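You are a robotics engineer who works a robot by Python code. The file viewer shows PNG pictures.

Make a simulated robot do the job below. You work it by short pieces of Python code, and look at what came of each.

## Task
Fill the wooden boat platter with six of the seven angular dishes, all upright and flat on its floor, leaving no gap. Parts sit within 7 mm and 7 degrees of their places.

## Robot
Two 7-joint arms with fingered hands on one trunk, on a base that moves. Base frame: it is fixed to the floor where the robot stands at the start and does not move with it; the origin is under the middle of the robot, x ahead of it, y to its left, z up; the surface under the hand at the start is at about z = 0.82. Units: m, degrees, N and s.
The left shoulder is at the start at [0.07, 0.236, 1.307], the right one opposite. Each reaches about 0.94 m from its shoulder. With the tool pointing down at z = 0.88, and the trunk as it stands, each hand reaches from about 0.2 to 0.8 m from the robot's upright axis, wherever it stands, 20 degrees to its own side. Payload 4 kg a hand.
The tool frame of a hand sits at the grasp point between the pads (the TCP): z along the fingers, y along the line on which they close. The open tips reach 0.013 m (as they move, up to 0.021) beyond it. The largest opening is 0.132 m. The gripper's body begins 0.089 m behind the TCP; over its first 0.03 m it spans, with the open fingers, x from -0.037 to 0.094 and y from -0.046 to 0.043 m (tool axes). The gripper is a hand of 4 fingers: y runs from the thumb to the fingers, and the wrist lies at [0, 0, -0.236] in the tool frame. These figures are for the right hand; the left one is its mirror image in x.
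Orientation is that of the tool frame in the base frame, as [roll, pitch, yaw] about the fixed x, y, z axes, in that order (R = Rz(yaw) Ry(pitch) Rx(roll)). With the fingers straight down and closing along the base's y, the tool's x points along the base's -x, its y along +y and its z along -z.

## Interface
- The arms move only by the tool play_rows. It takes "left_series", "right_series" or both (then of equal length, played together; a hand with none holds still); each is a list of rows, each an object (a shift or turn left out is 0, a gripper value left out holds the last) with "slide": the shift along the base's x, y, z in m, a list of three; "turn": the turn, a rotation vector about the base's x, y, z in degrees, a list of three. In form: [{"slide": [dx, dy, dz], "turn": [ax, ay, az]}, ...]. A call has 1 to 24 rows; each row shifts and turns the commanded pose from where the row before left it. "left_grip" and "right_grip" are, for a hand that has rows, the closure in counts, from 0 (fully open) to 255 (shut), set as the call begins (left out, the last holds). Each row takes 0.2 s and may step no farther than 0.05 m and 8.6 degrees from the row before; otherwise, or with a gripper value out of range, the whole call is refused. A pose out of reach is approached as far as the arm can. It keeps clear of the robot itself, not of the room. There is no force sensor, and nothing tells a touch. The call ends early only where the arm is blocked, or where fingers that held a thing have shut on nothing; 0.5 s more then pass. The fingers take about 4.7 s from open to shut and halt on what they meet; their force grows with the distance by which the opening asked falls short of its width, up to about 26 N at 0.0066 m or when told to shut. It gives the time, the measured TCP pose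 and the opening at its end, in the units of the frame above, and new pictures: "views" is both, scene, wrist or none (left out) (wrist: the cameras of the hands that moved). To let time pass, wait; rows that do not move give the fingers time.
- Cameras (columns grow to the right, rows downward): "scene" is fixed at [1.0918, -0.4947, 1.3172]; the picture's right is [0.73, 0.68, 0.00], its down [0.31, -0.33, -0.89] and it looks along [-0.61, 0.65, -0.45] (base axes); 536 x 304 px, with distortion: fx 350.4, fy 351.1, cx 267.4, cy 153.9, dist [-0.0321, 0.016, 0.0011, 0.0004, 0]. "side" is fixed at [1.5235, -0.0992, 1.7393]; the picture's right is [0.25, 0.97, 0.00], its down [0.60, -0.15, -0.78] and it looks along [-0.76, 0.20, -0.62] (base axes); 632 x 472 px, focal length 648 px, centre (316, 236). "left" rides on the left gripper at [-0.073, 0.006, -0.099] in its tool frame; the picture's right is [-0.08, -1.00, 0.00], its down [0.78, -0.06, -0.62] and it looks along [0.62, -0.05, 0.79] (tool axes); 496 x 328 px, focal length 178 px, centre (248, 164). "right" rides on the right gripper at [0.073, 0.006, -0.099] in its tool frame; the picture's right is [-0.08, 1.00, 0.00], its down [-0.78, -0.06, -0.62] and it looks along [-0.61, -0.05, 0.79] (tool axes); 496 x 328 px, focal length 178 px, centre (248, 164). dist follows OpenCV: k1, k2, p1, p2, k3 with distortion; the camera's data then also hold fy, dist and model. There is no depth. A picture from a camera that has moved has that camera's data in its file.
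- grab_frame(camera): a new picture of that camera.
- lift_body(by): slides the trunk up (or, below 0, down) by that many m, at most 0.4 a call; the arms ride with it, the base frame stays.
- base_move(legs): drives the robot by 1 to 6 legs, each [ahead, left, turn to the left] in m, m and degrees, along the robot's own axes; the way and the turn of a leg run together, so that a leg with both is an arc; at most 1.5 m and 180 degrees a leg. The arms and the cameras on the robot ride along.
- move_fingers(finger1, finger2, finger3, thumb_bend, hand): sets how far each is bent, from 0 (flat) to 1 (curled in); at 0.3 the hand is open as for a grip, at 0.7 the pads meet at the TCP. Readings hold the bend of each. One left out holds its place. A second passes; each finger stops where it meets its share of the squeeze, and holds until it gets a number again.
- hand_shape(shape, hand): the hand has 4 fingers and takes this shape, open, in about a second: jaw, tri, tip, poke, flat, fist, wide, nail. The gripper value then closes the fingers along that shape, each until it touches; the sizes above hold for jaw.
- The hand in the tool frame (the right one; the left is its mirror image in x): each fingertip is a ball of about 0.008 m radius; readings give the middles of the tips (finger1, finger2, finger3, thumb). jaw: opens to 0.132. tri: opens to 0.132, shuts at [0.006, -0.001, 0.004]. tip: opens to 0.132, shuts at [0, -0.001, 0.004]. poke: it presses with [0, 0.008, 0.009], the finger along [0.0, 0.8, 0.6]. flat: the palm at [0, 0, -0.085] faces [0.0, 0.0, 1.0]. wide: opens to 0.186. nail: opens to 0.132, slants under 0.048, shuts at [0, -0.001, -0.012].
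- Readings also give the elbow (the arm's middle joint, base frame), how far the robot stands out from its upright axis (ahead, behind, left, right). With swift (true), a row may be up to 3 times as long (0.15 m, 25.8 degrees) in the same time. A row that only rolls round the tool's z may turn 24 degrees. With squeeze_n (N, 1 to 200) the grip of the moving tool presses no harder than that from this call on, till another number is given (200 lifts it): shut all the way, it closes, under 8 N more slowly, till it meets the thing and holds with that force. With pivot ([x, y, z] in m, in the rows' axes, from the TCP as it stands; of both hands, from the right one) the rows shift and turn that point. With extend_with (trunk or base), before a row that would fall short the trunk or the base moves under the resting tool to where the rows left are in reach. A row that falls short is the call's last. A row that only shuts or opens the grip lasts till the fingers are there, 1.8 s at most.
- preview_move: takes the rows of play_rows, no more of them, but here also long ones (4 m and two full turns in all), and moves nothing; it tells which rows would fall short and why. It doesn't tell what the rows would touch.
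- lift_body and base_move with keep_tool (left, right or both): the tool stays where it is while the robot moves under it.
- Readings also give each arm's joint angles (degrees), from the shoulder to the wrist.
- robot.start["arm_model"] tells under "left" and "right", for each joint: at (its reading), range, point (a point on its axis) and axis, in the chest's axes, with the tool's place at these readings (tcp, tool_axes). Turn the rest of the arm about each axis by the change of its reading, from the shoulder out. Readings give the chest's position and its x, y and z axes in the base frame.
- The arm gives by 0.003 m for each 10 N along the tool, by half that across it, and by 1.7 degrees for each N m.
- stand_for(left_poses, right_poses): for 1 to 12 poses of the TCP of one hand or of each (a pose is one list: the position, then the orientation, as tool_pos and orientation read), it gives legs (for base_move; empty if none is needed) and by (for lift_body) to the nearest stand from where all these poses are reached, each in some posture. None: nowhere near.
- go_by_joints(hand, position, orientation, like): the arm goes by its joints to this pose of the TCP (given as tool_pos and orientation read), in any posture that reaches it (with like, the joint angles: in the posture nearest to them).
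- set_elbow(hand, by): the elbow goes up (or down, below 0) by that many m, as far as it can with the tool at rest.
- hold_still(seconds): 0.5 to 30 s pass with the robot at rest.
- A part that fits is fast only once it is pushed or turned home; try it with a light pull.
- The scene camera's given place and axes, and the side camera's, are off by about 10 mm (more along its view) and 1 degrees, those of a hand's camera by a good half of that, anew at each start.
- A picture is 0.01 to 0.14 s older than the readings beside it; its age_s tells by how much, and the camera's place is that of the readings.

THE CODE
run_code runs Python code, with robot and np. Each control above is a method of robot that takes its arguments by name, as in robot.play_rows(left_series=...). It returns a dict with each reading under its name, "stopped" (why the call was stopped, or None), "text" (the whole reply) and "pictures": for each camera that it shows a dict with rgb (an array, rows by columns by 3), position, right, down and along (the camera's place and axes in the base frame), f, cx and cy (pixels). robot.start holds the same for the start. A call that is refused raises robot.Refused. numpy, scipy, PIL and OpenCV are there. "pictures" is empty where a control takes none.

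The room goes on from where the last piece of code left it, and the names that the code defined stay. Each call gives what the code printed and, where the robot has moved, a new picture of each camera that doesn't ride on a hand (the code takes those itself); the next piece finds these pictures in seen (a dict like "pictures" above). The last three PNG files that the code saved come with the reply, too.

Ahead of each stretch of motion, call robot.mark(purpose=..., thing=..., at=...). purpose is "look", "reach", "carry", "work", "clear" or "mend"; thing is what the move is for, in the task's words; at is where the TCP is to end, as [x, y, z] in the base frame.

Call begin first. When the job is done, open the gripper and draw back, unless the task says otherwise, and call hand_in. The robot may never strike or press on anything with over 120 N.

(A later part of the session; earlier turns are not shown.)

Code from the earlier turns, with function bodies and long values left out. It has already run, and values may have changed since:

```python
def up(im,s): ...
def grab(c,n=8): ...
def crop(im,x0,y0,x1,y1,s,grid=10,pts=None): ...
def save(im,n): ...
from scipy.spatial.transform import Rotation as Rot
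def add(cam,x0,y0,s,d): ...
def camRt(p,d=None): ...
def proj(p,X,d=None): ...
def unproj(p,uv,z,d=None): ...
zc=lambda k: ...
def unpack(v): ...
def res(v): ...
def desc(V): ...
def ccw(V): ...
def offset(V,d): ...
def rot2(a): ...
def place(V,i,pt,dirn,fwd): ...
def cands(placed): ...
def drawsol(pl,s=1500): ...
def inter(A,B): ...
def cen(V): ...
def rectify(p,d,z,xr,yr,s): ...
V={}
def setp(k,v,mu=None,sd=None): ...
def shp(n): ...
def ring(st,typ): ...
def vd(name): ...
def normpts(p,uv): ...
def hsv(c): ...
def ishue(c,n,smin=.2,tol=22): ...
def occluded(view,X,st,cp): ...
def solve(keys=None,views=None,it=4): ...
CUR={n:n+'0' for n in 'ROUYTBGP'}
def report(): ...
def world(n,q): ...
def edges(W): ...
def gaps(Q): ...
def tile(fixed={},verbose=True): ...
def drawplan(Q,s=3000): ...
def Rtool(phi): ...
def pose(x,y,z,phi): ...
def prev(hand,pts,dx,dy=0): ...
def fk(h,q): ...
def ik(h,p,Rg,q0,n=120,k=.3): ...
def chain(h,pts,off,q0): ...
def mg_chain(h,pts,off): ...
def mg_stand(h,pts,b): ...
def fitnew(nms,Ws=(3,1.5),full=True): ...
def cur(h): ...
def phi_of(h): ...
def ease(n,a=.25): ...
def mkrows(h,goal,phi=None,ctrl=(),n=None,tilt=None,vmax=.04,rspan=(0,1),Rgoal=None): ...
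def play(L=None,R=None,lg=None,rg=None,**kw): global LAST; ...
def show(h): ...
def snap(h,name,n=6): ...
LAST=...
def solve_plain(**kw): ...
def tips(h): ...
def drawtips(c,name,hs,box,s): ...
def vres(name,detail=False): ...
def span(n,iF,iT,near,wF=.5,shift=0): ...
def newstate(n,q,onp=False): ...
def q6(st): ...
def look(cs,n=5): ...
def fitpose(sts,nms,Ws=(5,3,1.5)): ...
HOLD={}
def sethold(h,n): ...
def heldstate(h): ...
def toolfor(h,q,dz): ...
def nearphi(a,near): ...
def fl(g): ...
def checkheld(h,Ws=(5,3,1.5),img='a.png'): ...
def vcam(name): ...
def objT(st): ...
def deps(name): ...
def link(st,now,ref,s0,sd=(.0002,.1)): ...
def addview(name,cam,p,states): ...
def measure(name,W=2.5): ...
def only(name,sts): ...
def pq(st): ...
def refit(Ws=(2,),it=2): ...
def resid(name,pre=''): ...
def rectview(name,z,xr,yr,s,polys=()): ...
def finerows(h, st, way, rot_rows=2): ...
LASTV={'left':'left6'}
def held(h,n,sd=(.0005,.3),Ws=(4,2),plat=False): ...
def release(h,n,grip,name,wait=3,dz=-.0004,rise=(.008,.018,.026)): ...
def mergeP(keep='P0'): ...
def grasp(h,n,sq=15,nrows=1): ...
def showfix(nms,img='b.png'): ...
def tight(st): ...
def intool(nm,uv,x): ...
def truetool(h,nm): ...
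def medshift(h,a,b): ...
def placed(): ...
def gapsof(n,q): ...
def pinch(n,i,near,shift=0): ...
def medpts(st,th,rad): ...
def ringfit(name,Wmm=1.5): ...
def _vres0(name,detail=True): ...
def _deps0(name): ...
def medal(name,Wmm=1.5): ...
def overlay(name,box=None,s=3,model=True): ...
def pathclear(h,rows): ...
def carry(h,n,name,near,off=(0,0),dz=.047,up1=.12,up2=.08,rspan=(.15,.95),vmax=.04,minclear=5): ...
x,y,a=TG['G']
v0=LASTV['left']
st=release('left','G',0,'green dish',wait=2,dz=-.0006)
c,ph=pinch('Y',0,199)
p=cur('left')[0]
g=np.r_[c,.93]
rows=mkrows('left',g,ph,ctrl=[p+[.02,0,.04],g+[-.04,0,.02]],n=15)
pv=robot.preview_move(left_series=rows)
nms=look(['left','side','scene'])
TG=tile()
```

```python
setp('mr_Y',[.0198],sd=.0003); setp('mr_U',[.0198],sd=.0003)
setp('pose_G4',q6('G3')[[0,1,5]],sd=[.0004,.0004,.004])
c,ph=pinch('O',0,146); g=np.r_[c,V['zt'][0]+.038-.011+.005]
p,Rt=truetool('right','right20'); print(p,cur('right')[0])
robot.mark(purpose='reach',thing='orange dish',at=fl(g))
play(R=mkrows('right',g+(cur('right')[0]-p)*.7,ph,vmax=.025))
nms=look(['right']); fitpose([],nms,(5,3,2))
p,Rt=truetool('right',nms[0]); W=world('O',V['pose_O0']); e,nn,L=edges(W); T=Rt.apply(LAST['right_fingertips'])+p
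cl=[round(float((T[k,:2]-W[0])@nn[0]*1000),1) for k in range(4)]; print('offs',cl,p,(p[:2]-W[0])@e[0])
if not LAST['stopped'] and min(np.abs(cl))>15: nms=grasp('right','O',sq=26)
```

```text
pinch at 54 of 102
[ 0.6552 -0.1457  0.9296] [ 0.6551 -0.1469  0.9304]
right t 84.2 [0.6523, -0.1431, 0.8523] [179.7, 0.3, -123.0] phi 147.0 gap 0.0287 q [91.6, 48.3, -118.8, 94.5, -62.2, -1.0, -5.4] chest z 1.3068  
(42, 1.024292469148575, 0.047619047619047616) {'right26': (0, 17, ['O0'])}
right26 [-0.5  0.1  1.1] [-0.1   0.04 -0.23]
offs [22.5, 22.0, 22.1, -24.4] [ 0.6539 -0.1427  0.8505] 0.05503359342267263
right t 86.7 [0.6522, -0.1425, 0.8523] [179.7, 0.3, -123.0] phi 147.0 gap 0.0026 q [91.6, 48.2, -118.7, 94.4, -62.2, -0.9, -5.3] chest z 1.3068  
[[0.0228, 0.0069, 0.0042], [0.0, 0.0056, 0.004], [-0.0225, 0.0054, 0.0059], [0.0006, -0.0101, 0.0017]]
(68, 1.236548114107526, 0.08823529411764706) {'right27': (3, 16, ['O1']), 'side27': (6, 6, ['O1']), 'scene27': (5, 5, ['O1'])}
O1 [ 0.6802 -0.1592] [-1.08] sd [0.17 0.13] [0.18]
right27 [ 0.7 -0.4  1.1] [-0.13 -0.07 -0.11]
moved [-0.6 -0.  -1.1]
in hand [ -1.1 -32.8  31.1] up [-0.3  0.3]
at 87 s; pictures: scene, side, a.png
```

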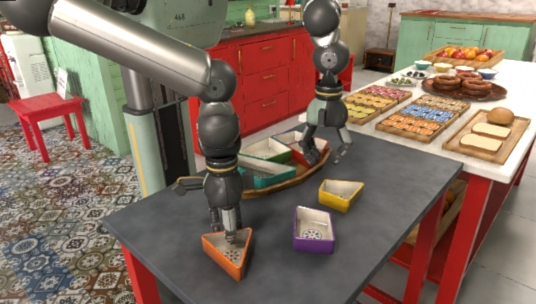

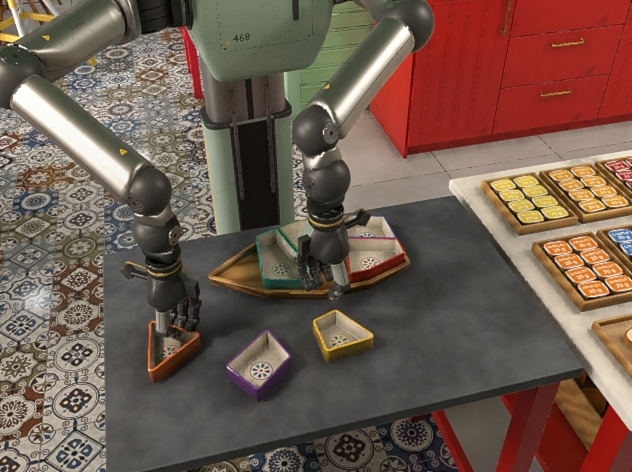

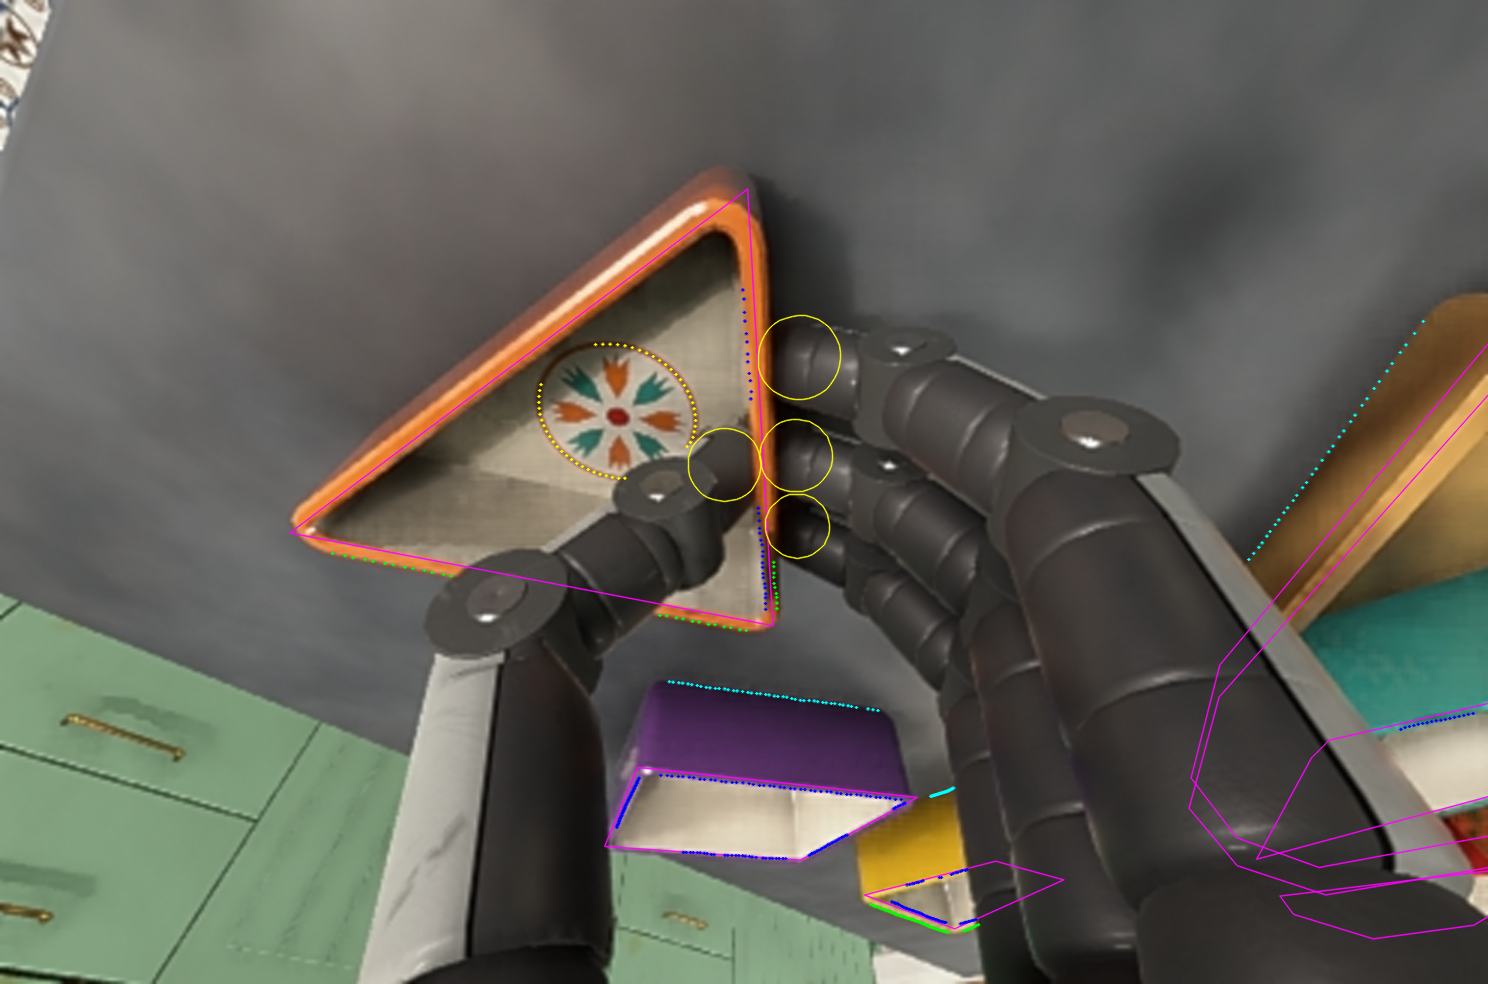

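```python
g0,_,_=toolfor('right',TG['O'],0)
robot.mark(purpose='carry',thing='orange dish',at=fl(g0))
p=cur('right')[0]; v0=LASTV['right']
play(R=mkrows('right',p+[-.005,0,.045],ctrl=[p+[0,0,.03]],n=5))
print(LAST['right_fingertips'])
nms=held('right','O',sd=(.004,5),Ws=(8,5,3,2)); save(overlay(nms[0]),'a.png'); print('medallion shift px',medshift('right',v0,nms[0]))
save(np.hstack([overlay(nms[1],(120,285,220,385),7),overlay(nms[2],(175,190,275,290),7)]),'b.png')
```

```text
right t 88.0 [0.6486, -0.1436, 0.899] [-179.7, -0.6, -122.9] phi 147.1 gap 0.0026 q [96.5, 50.4, -116.7, 99.5, -68.3, 0.0, -2.8] chest z 1.3068  
[[0.0228, 0.0069, 0.0042], [0.0, 0.0056, 0.004], [-0.0225, 0.0054, 0.0059], [0.0006, -0.0101, 0.0017]]
(66, 0.903859599429708, 0.09090909090909091) ['right28', 'side28', 'scene28'] slip [ 0.1 -0.  -0.2] [-0.34  0.05 -0.13] v [ 0.5 -1.2  0.5] [-0.04 -0.22  0.13]
O2 [ 0.675  -0.1604  0.8684] [-1.28 -0.17 -1.31] above floor 37.5
in hand [ -0.6 -31.1  30.8] up [-0.4   0.51]
target [0.5104 0.001 ] 178.87
medallion shift px [-0.02  0.01]
at 88 s; pictures: scene, side, a.png, b.png
```

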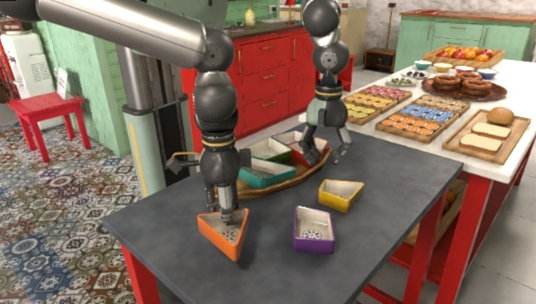

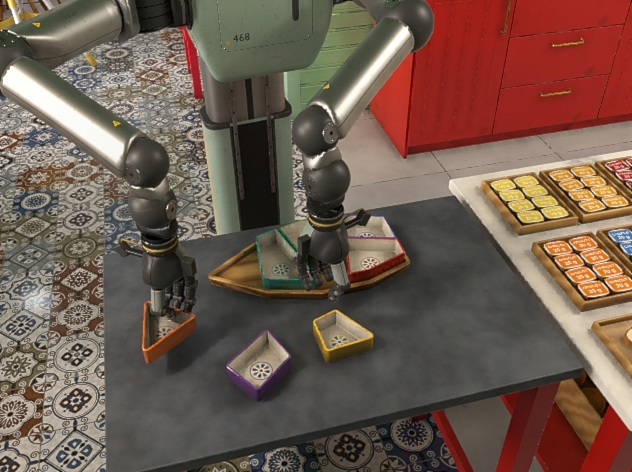

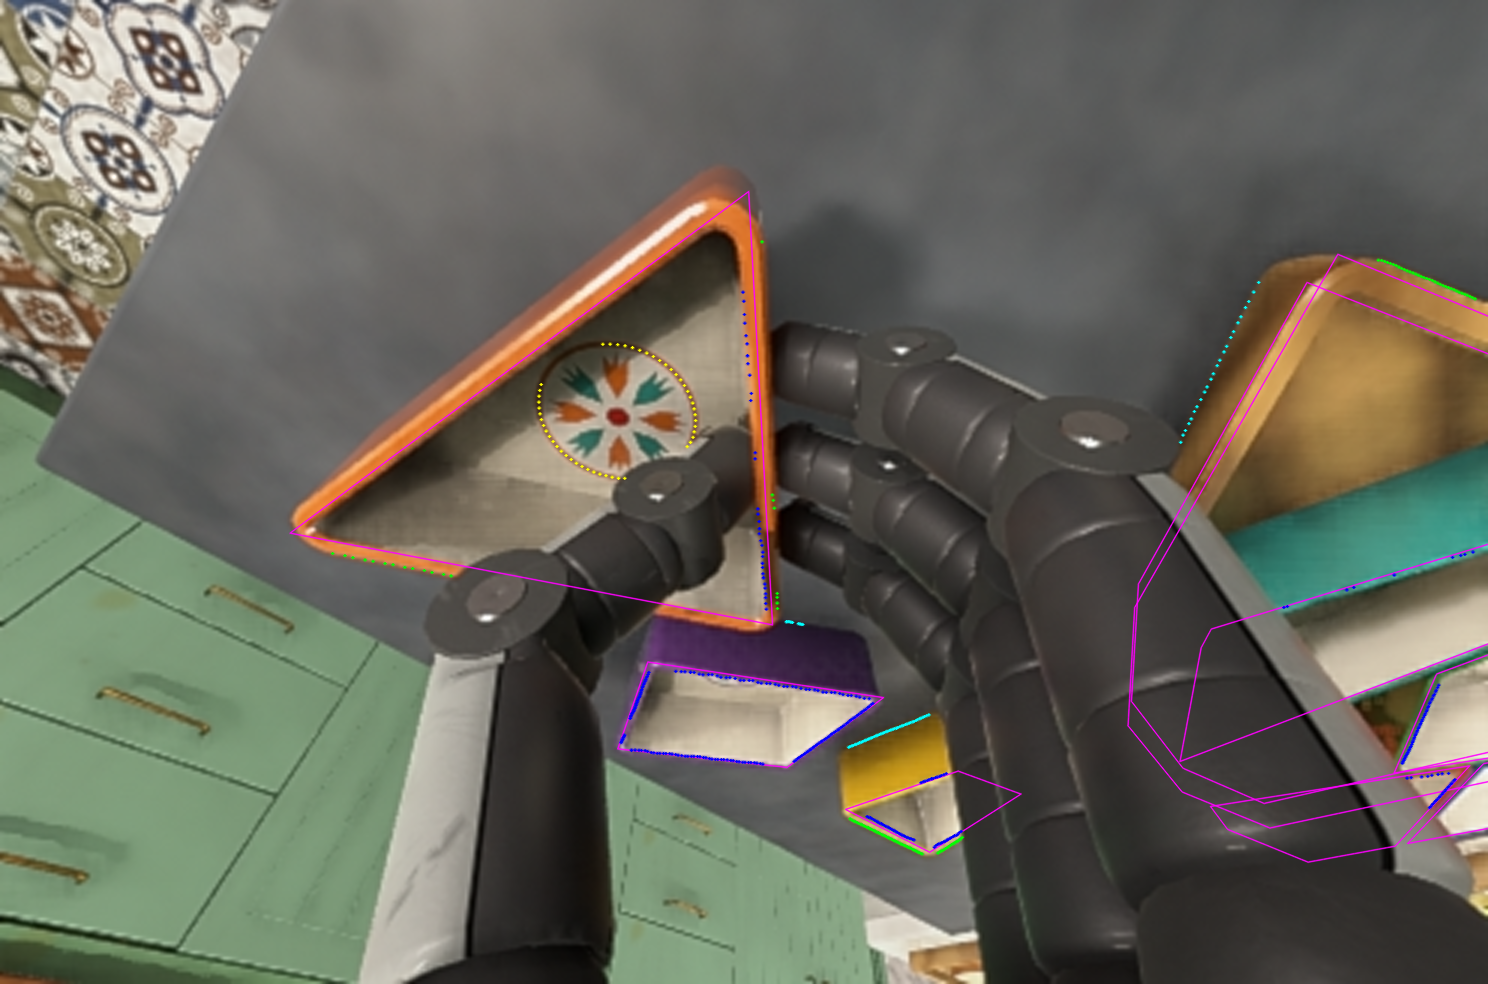

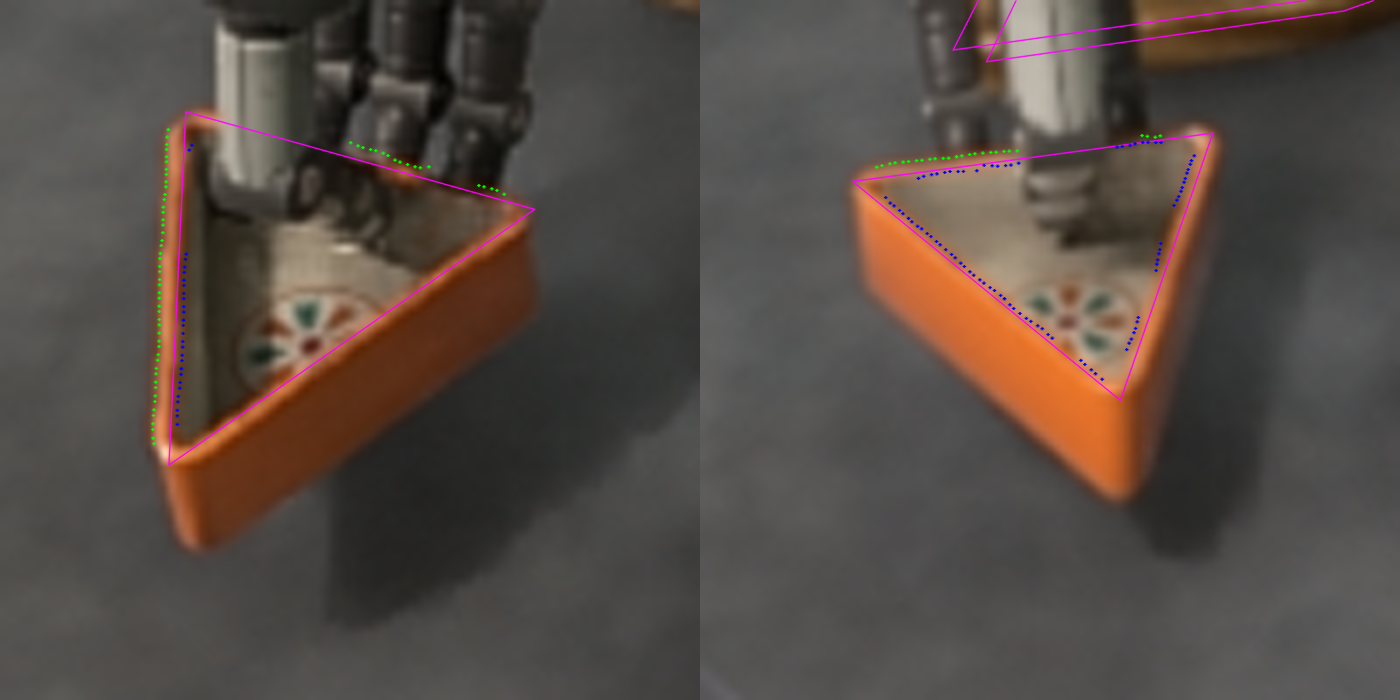

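```python
tight('O2'); sethold('right','O'); v0=LASTV['right']
if carry('right','O','orange dish',326,off=(0,.0005),dz=.047,up1=.05,up2=.04,rspan=(0,1)):
    nms=held('right','O',sd=(.0005,.5),Ws=(5,3,2)); ms=medshift('right',v0,nms[0]); print('medallion shift px',ms)
    if ms is not None and np.abs(ms).max()<.15: tight(CUR['O'])
    refit(); TG=tile(verbose=False); pq(CUR['O']); print(TG['O'][:2],np.degrees(TG['O'][2])); gapsof('O',q6(CUR['O'])[[0,1,5]]); gapsof('O',TG['O'])
    save(overlay(nms[0]),'a.png'); showfix(nms)
```

```text
in hand [ -0.5 -31.   30.6] up [-0.09  0.37]
24 every row is in reach [None, None, None, None, None, None, None, None, None, None, None, None, None, 61, 37, 35, 33, 30, 26, 22, 17, 13, 10, 9]
right t 93.3 [0.5357, -0.0125, 0.9082] [179.7, 0.5, 57.2] phi 327.2 gap 0.0027 q [105.7, 33.9, -127.6, 122.2, -59.5, -3.5, -148.1] chest z 1.3082  
(44, 1.0911109501259268, 0.06818181818181818) ['right29', 'side29', 'scene29'] slip [0.2 0.2 0.1] [ 0.66 -0.22 -0.24] v [0.8 0.1 0.2] [-0.34  0.17  0.05]
O3 [0.5093 0.0059 0.8789] [  1.12  -0.43 178.91] above floor 48.0
in hand [  1.4 -32.3  29.1] up [0.67 0.08]
target [0.5104 0.001 ] 178.87
medallion shift px [ 0.03 -0.22]
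(2764, 0.6744537626164071, 0.052821997105643996) 22.14123821258545
scene [ 9.5  2.3 -8.3] [ 0.15 -0.68  1.08] [0.03 0.02] sd [0.8 0.7 0.7]
side [ 4.6 -3.5  3.9] [-0.51 -0.26  0.58] [0.03 0.09] sd [1.  0.9 0.8]
left [ 3.7 -0.4 10.6] [-0.31  0.14 -0.09] [0.13 0.19] sd [0.3 0.4 0.4]
right [-5.   2.3  5.5] [-0.13 -0.4   0.56] [0.21 0.38] sd [0.3 0.4 0.4]
{'zt': (821.1, 0.5), 'h': (35.8, 0.2), 'r': (2.0, 0.0), 'bo': (-0.9, 0.2), 'zm': (5.0, 0.2), 'ph': (21.6, 0.3), 'pr': (2.1, 0.4), 'pf': (9.9, 0.1), 'pin': (-7.8, 0.4), 'pbo': (-2.6, 0.5), 'cin': (1.5, 0.1)}
centre-line gaps (rim, dish) mm [10.6644  6.2481] rms 0.2326231166568803
O3 [0.509  0.0063 0.8788] [  0.8   -0.27 179.01] above floor 47.8
[0.5103 0.0017] 179.0404323449863
{'O2T2': [1.2, 1.4], 'O0P8': [14.4, 14.4], 'O1P0': [12.3, 12.4]}
{'O2T2': [5.7, 5.9], 'O0P8': [10.8, 10.7], 'O1P0': [10.7, 10.7]}
at 93 s; pictures: scene, side, a.png, b.png
```

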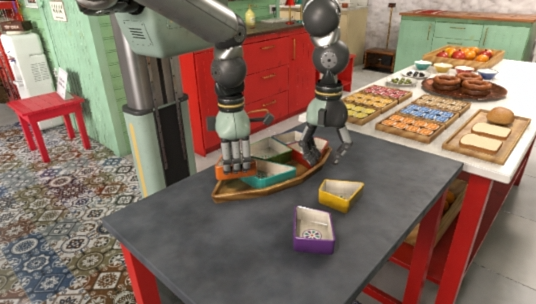

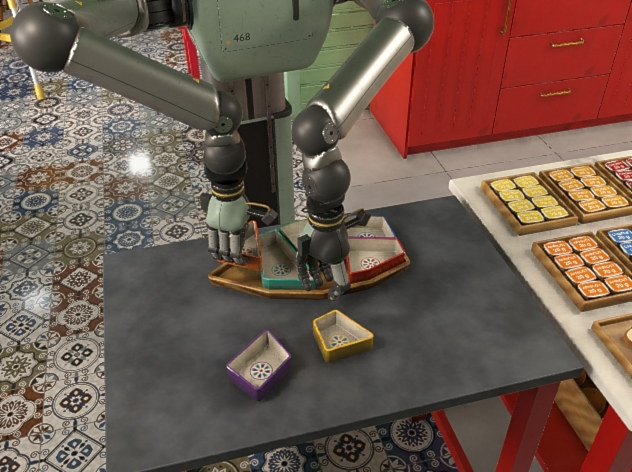

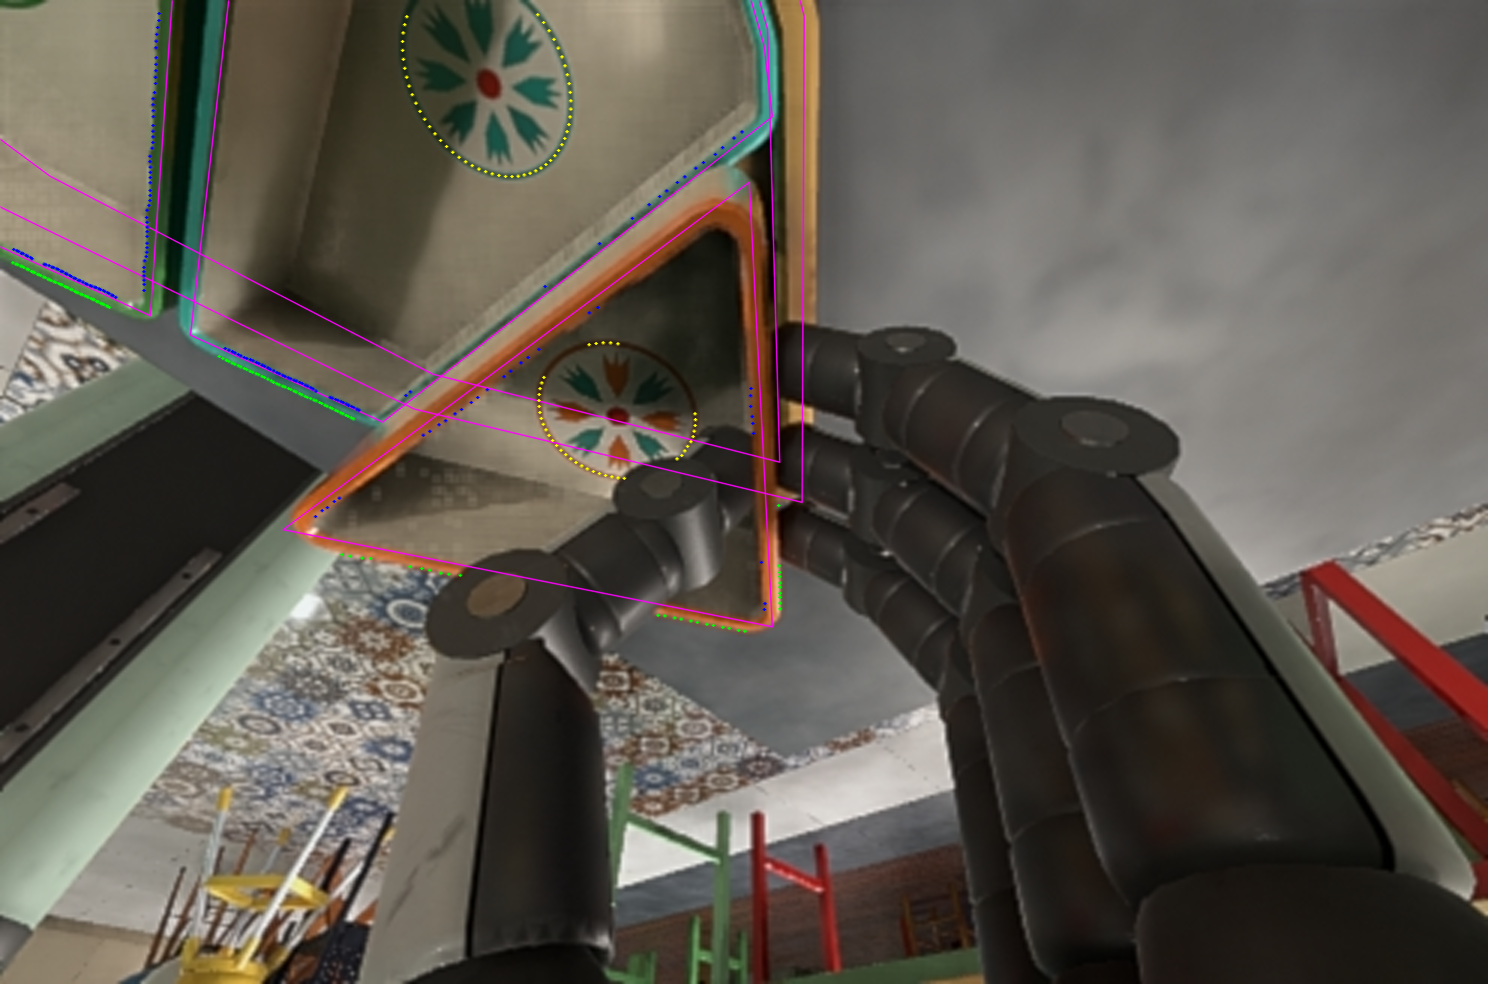

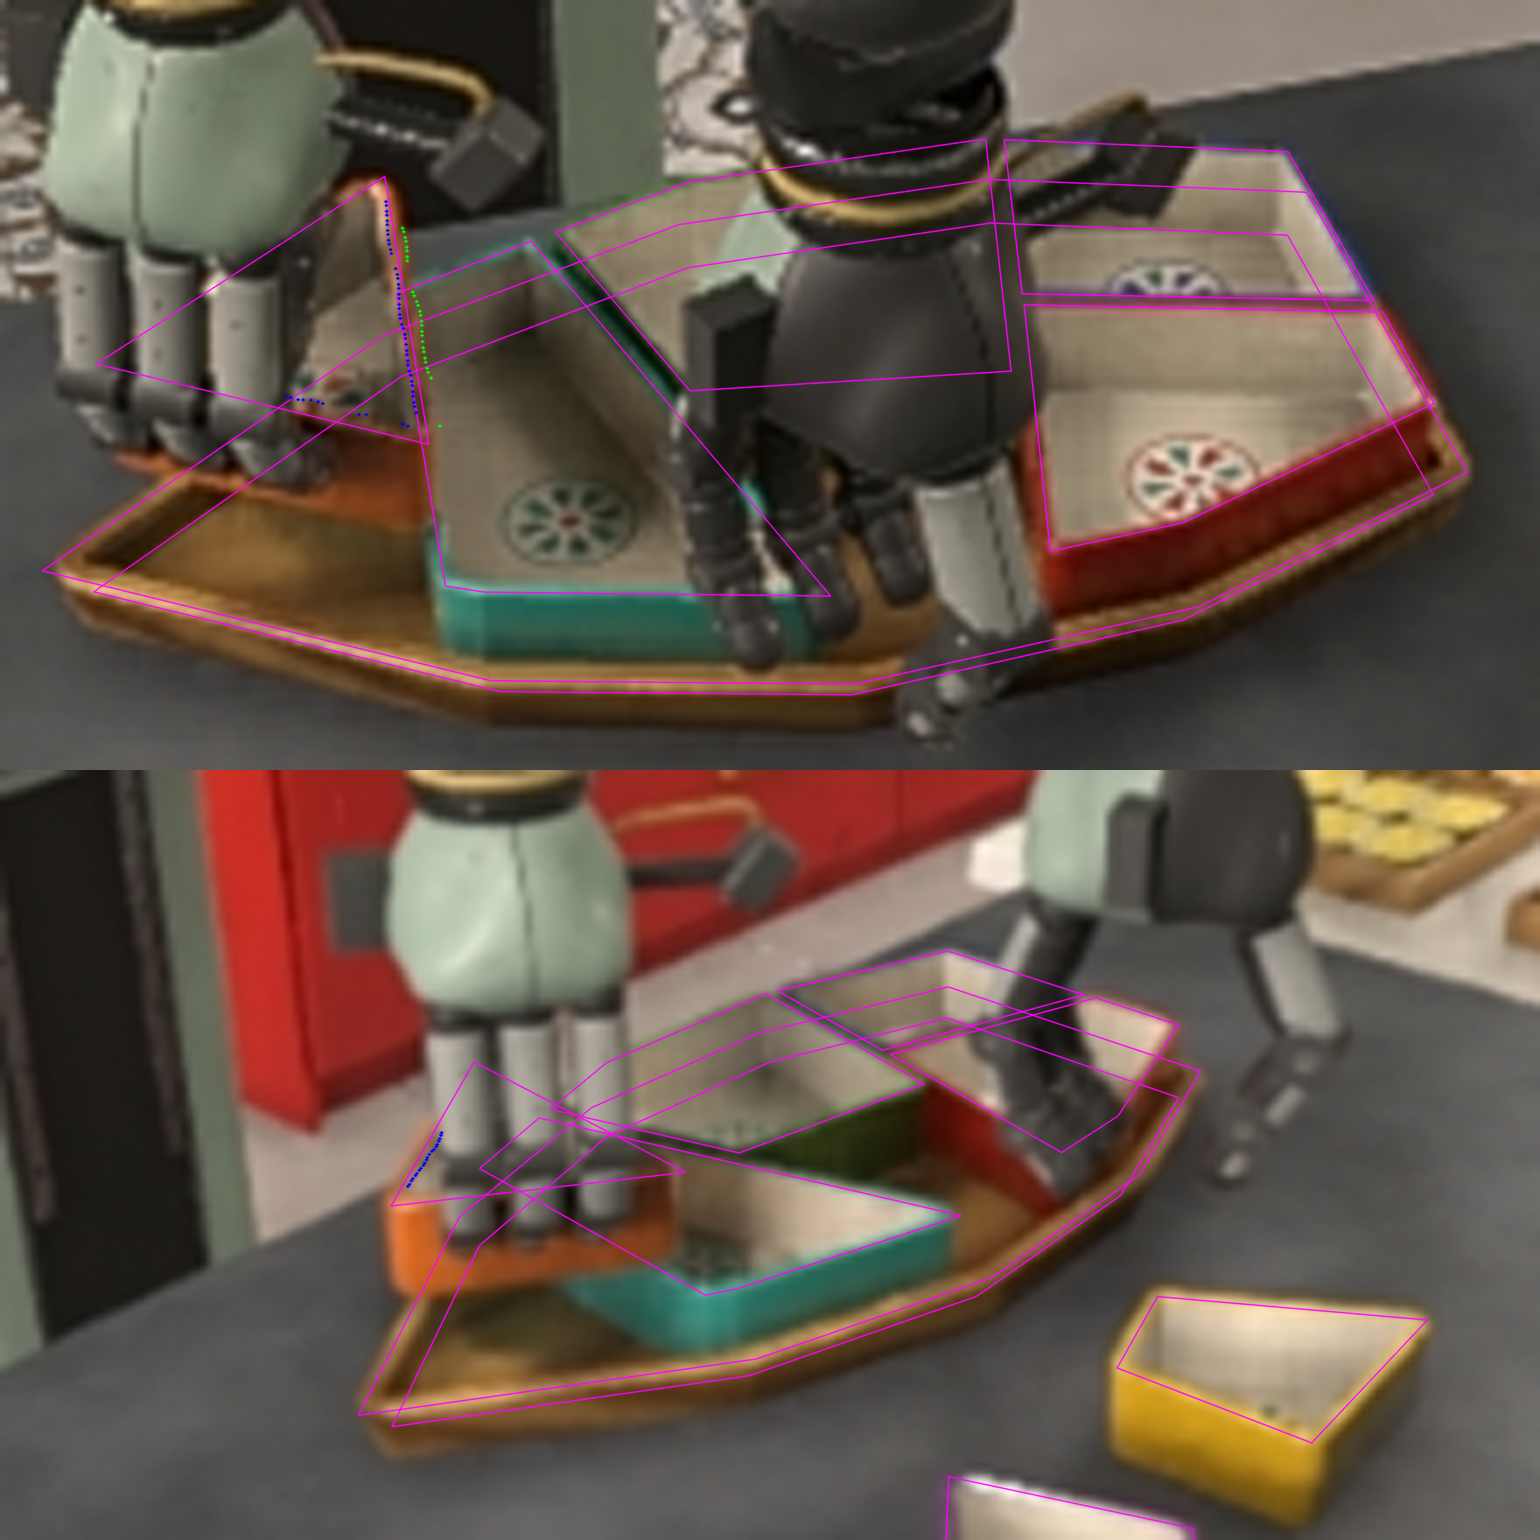

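```python
x,y,a=TG['O']
def step(h,n,way,rot_rows=2,plat=False):
    v0=LASTV[h]; play(**{h[0].upper():finerows(h,CUR[n],way,rot_rows)})
    nms=held(h,n,sd=(.0002,.15),plat=plat); print('medallion shift px',medshift(h,v0,nms[0])); gapsof(n,q6(CUR[n])[[0,1,5]]); save(overlay(nms[0]),'a.png'); showfix(nms); return nms
nms=step('right','O',([(x-.0006,y+.002,.046),(x,y-.0005,.044),(x,y-.0005,.042)],a))
```

```text
right t 94.5 [0.5375, -0.0181, 0.903] [179.8, -0.3, 57.2] phi 327.2 gap 0.0027 q [105.2, 35.6, -128.4, 122.2, -58.3, -4.9, -149.9] chest z 1.3082  
(46, 0.7789178980981105, 0.043478260869565216) ['right30', 'side30', 'scene30'] slip [-0. -0. -0.] [ 0.08 -0.04  0.02] v [-0.4 -1.4 -0.5] [-0.12 -0.08 -0.07]
O4 [0.5105 0.0008 0.8724] [ -0.18  -0.01 178.9 ] above floor 41.5
in hand [  1.1 -33.   30.4] up [0.15 0.3 ]
target [0.5103 0.0017] 179.04
medallion shift px [ 0.01 -0.  ]
{'O2T2': [6.4, 6.9], 'O0P8': [9.9, 10.1], 'O1P0': [10.3, 10.6]}
at 95 s; pictures: scene, side, a.png, b.png
```

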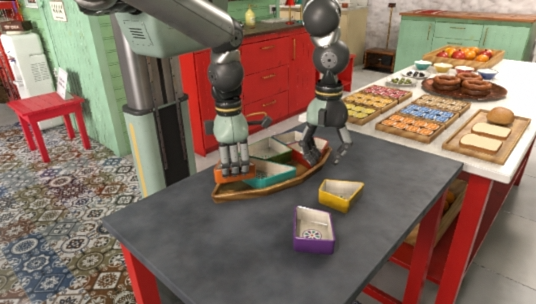

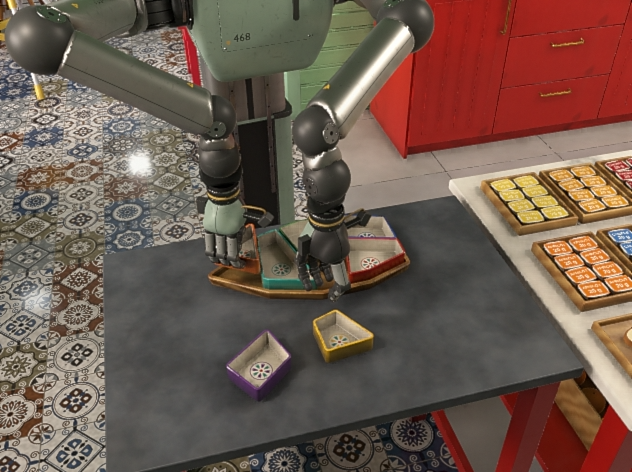

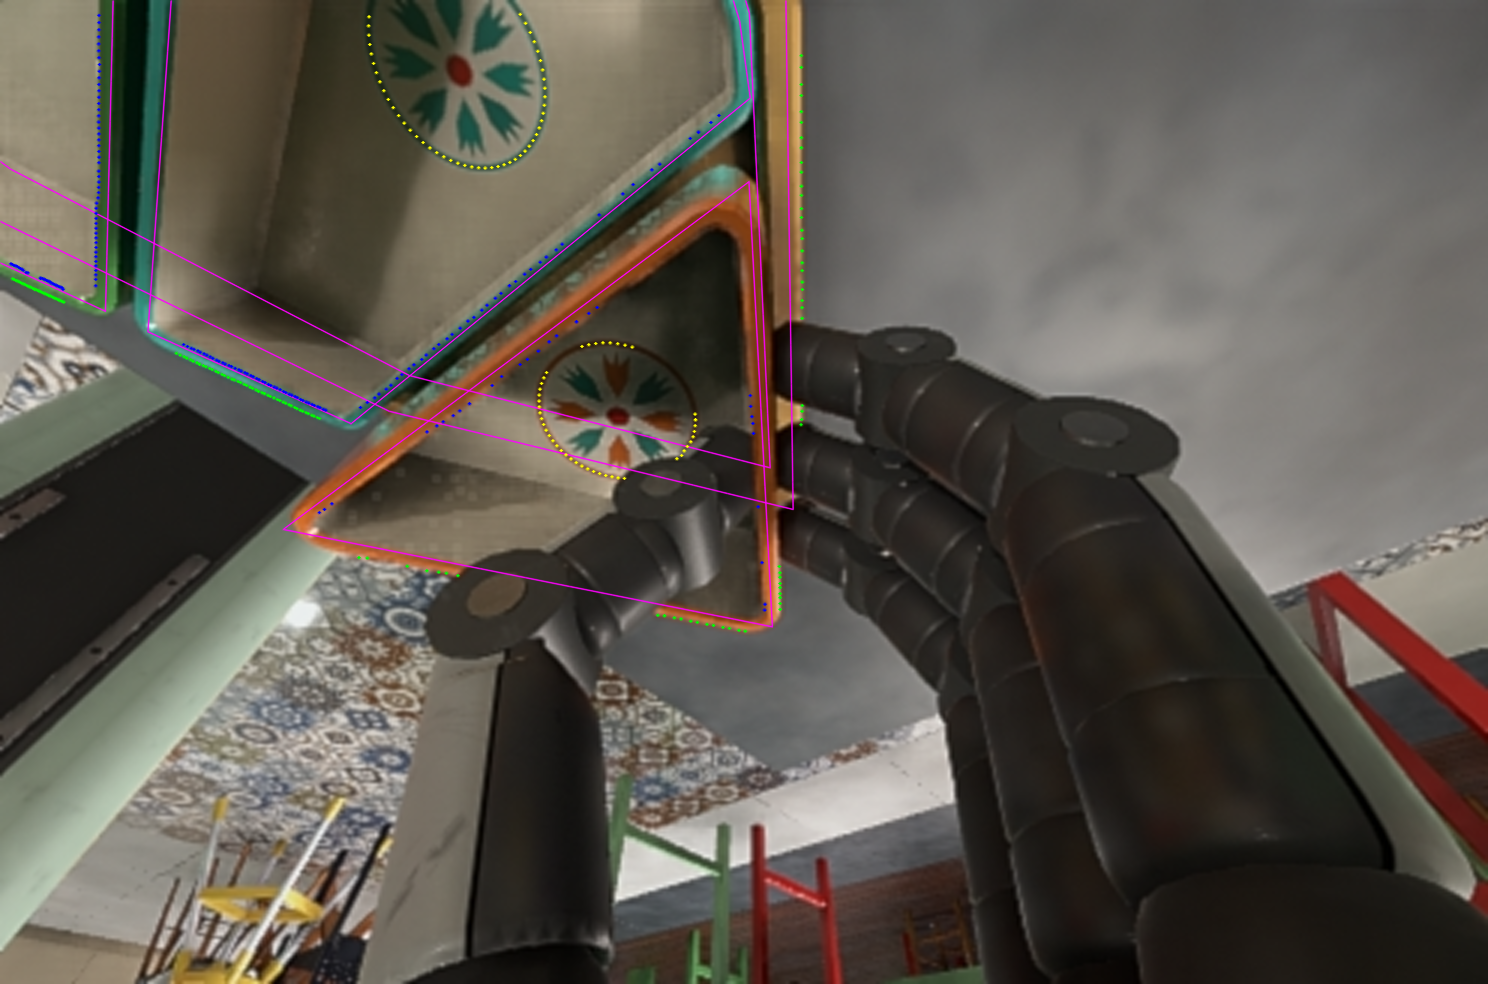

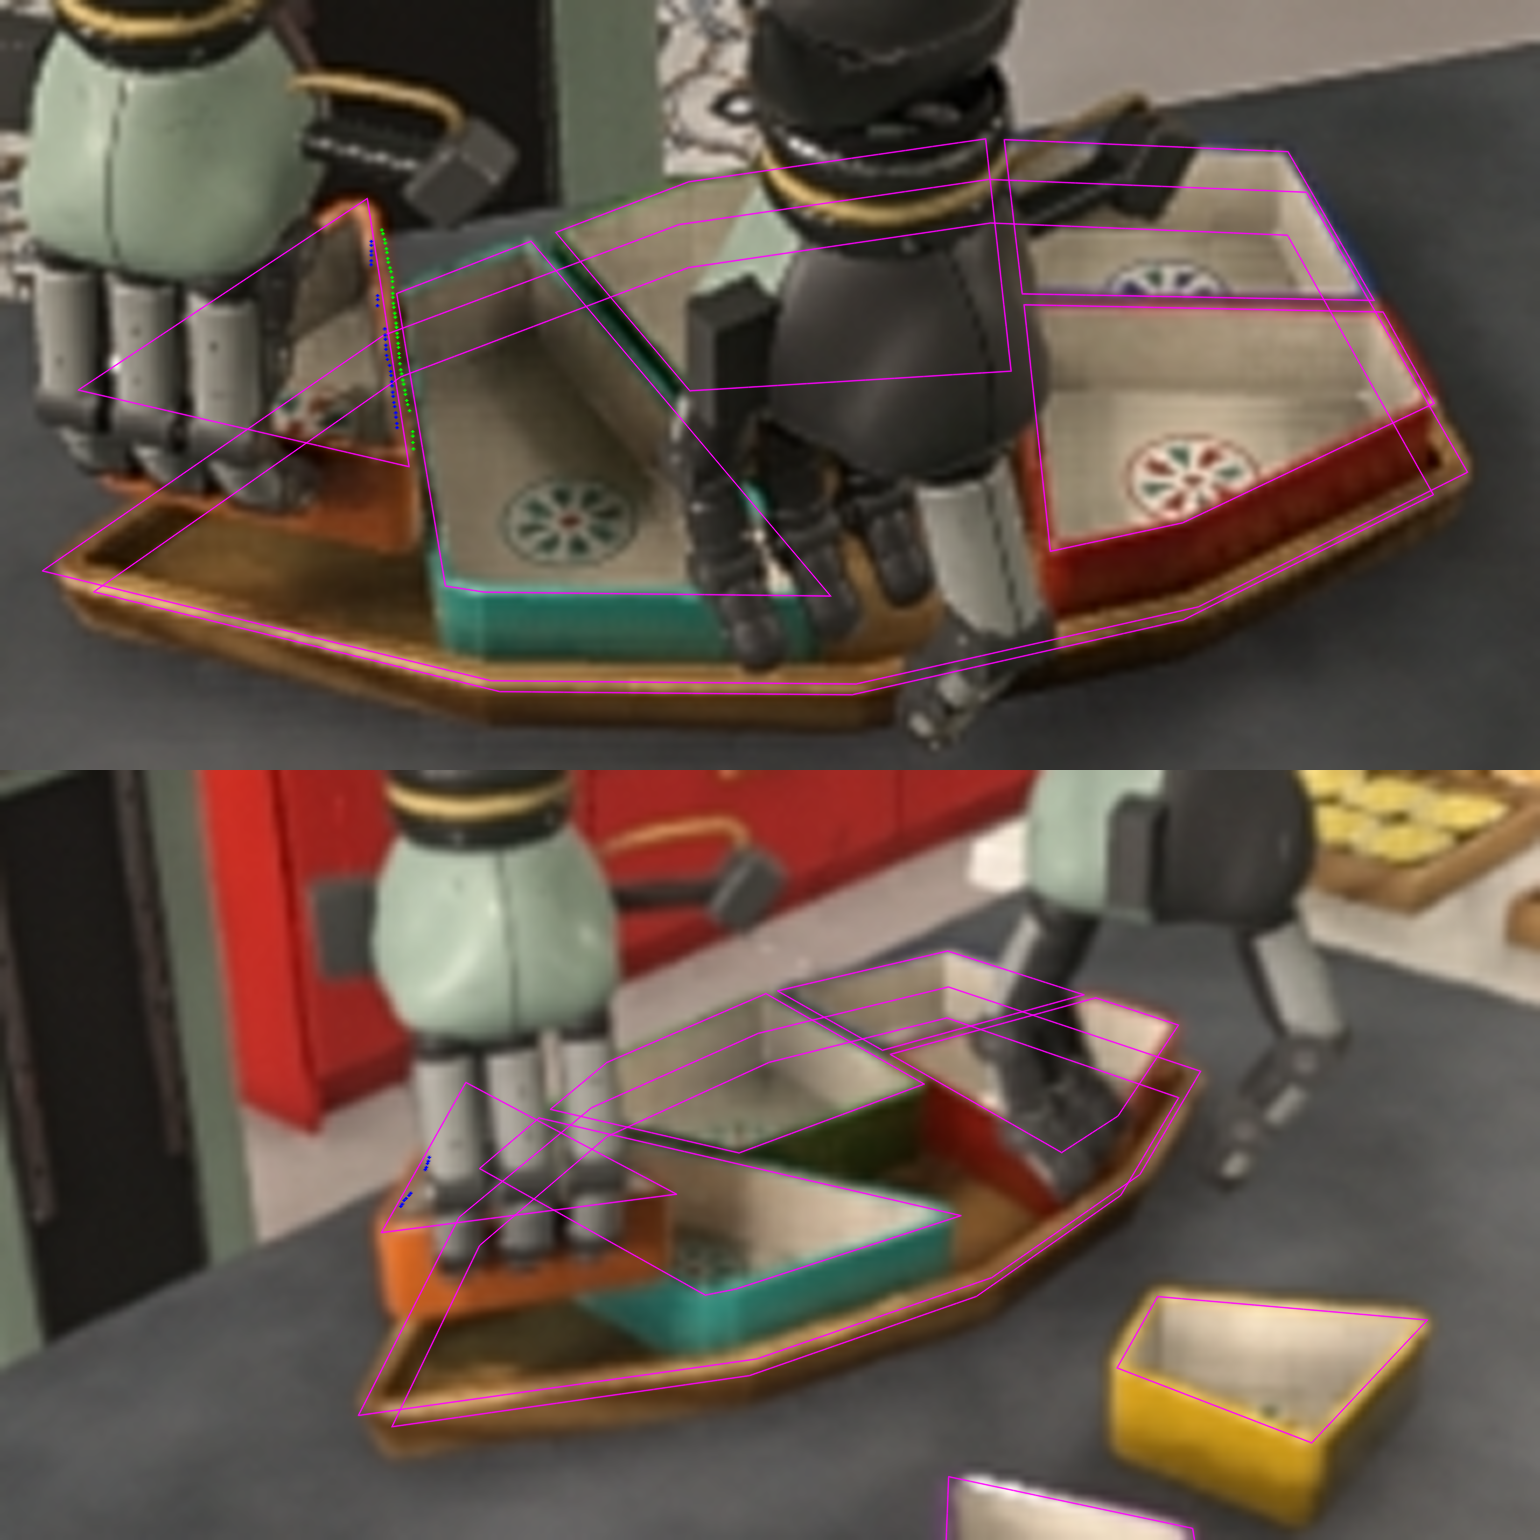

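```python
nms=step('right','O',([(x+.0002,y-.0009,.036),(x+.0002,y-.0006,.027),(x,y-.0003,.019),(x,y-.0003,.015)],a))
q=q6(CUR['O'])
if np.hypot(q[0]-x,q[1]-y)<.003 and np.abs(np.degrees(q[3:5])).max()<1 and not LAST['stopped']:
    nms=step('right','O',([(x,y-.0002,.0125),(x,y-.0002,.008),(x,y-.0002,.003),(x,y-.0002,-.0003)],a),rot_rows=1,plat=True)
```

```text
right t 95.8 [0.537, -0.0183, 0.8759] [179.8, -0.4, 57.2] phi 327.2 gap 0.0027 q [101.1, 34.9, -128.5, 119.8, -57.1, -7.7, -151.5] chest z 1.3063  
(42, 0.7546699421477084, 0.11904761904761904) ['right31', 'side31', 'scene31'] slip [ 0. -0.  0.] [ 0.   -0.02  0.07] v [-0.  -0.1 -0.6] [-0.06 -0.07 -0.08]
O5 [0.5098 0.0016 0.8451] [ -0.25   0.01 179.05] above floor 14.1
in hand [  1.8 -33.8  30.7] up [0.18 0.32]
target [0.5103 0.0017] 179.04
medallion shift px [ 0.02 -0.05]
{'O2T2': [5.8, 6.0], 'O0P8': [11.1, 11.0], 'O1P0': [10.3, 10.3]}
right t 96.9 [0.5382, -0.0179, 0.8621] [179.6, 0.1, 57.2] phi 327.2 gap 0.0027 q [99.4, 33.7, -129.0, 118.1, -56.6, -8.6, -151.8] chest z 1.3063  
(50, 0.6708391723257936, 0.02) ['right32', 'side32', 'scene32'] slip [0.1 0.1 0. ] [ 0.15 -0.04 -0.12] v [-1.8  0.8 -0.4] [-0.13 -0.04 -0.14]
O6 [0.5112 0.0018 0.8321] [  0.72  -0.09 178.95] above floor 1.2
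in hand [  2.  -33.6  29.7] up [0.55 0.1 ]
platter [-0.46 -0.13 -0.09]
target [0.5103 0.0017] 179.04
medallion shift px [ 0.   -0.13]
{'O2T2': [5.4, 5.8], 'O0P8': [9.6, 9.5], 'O1P0': [12.2, 12.3]}
at 97 s; pictures: scene, side, a.png, b.png
```

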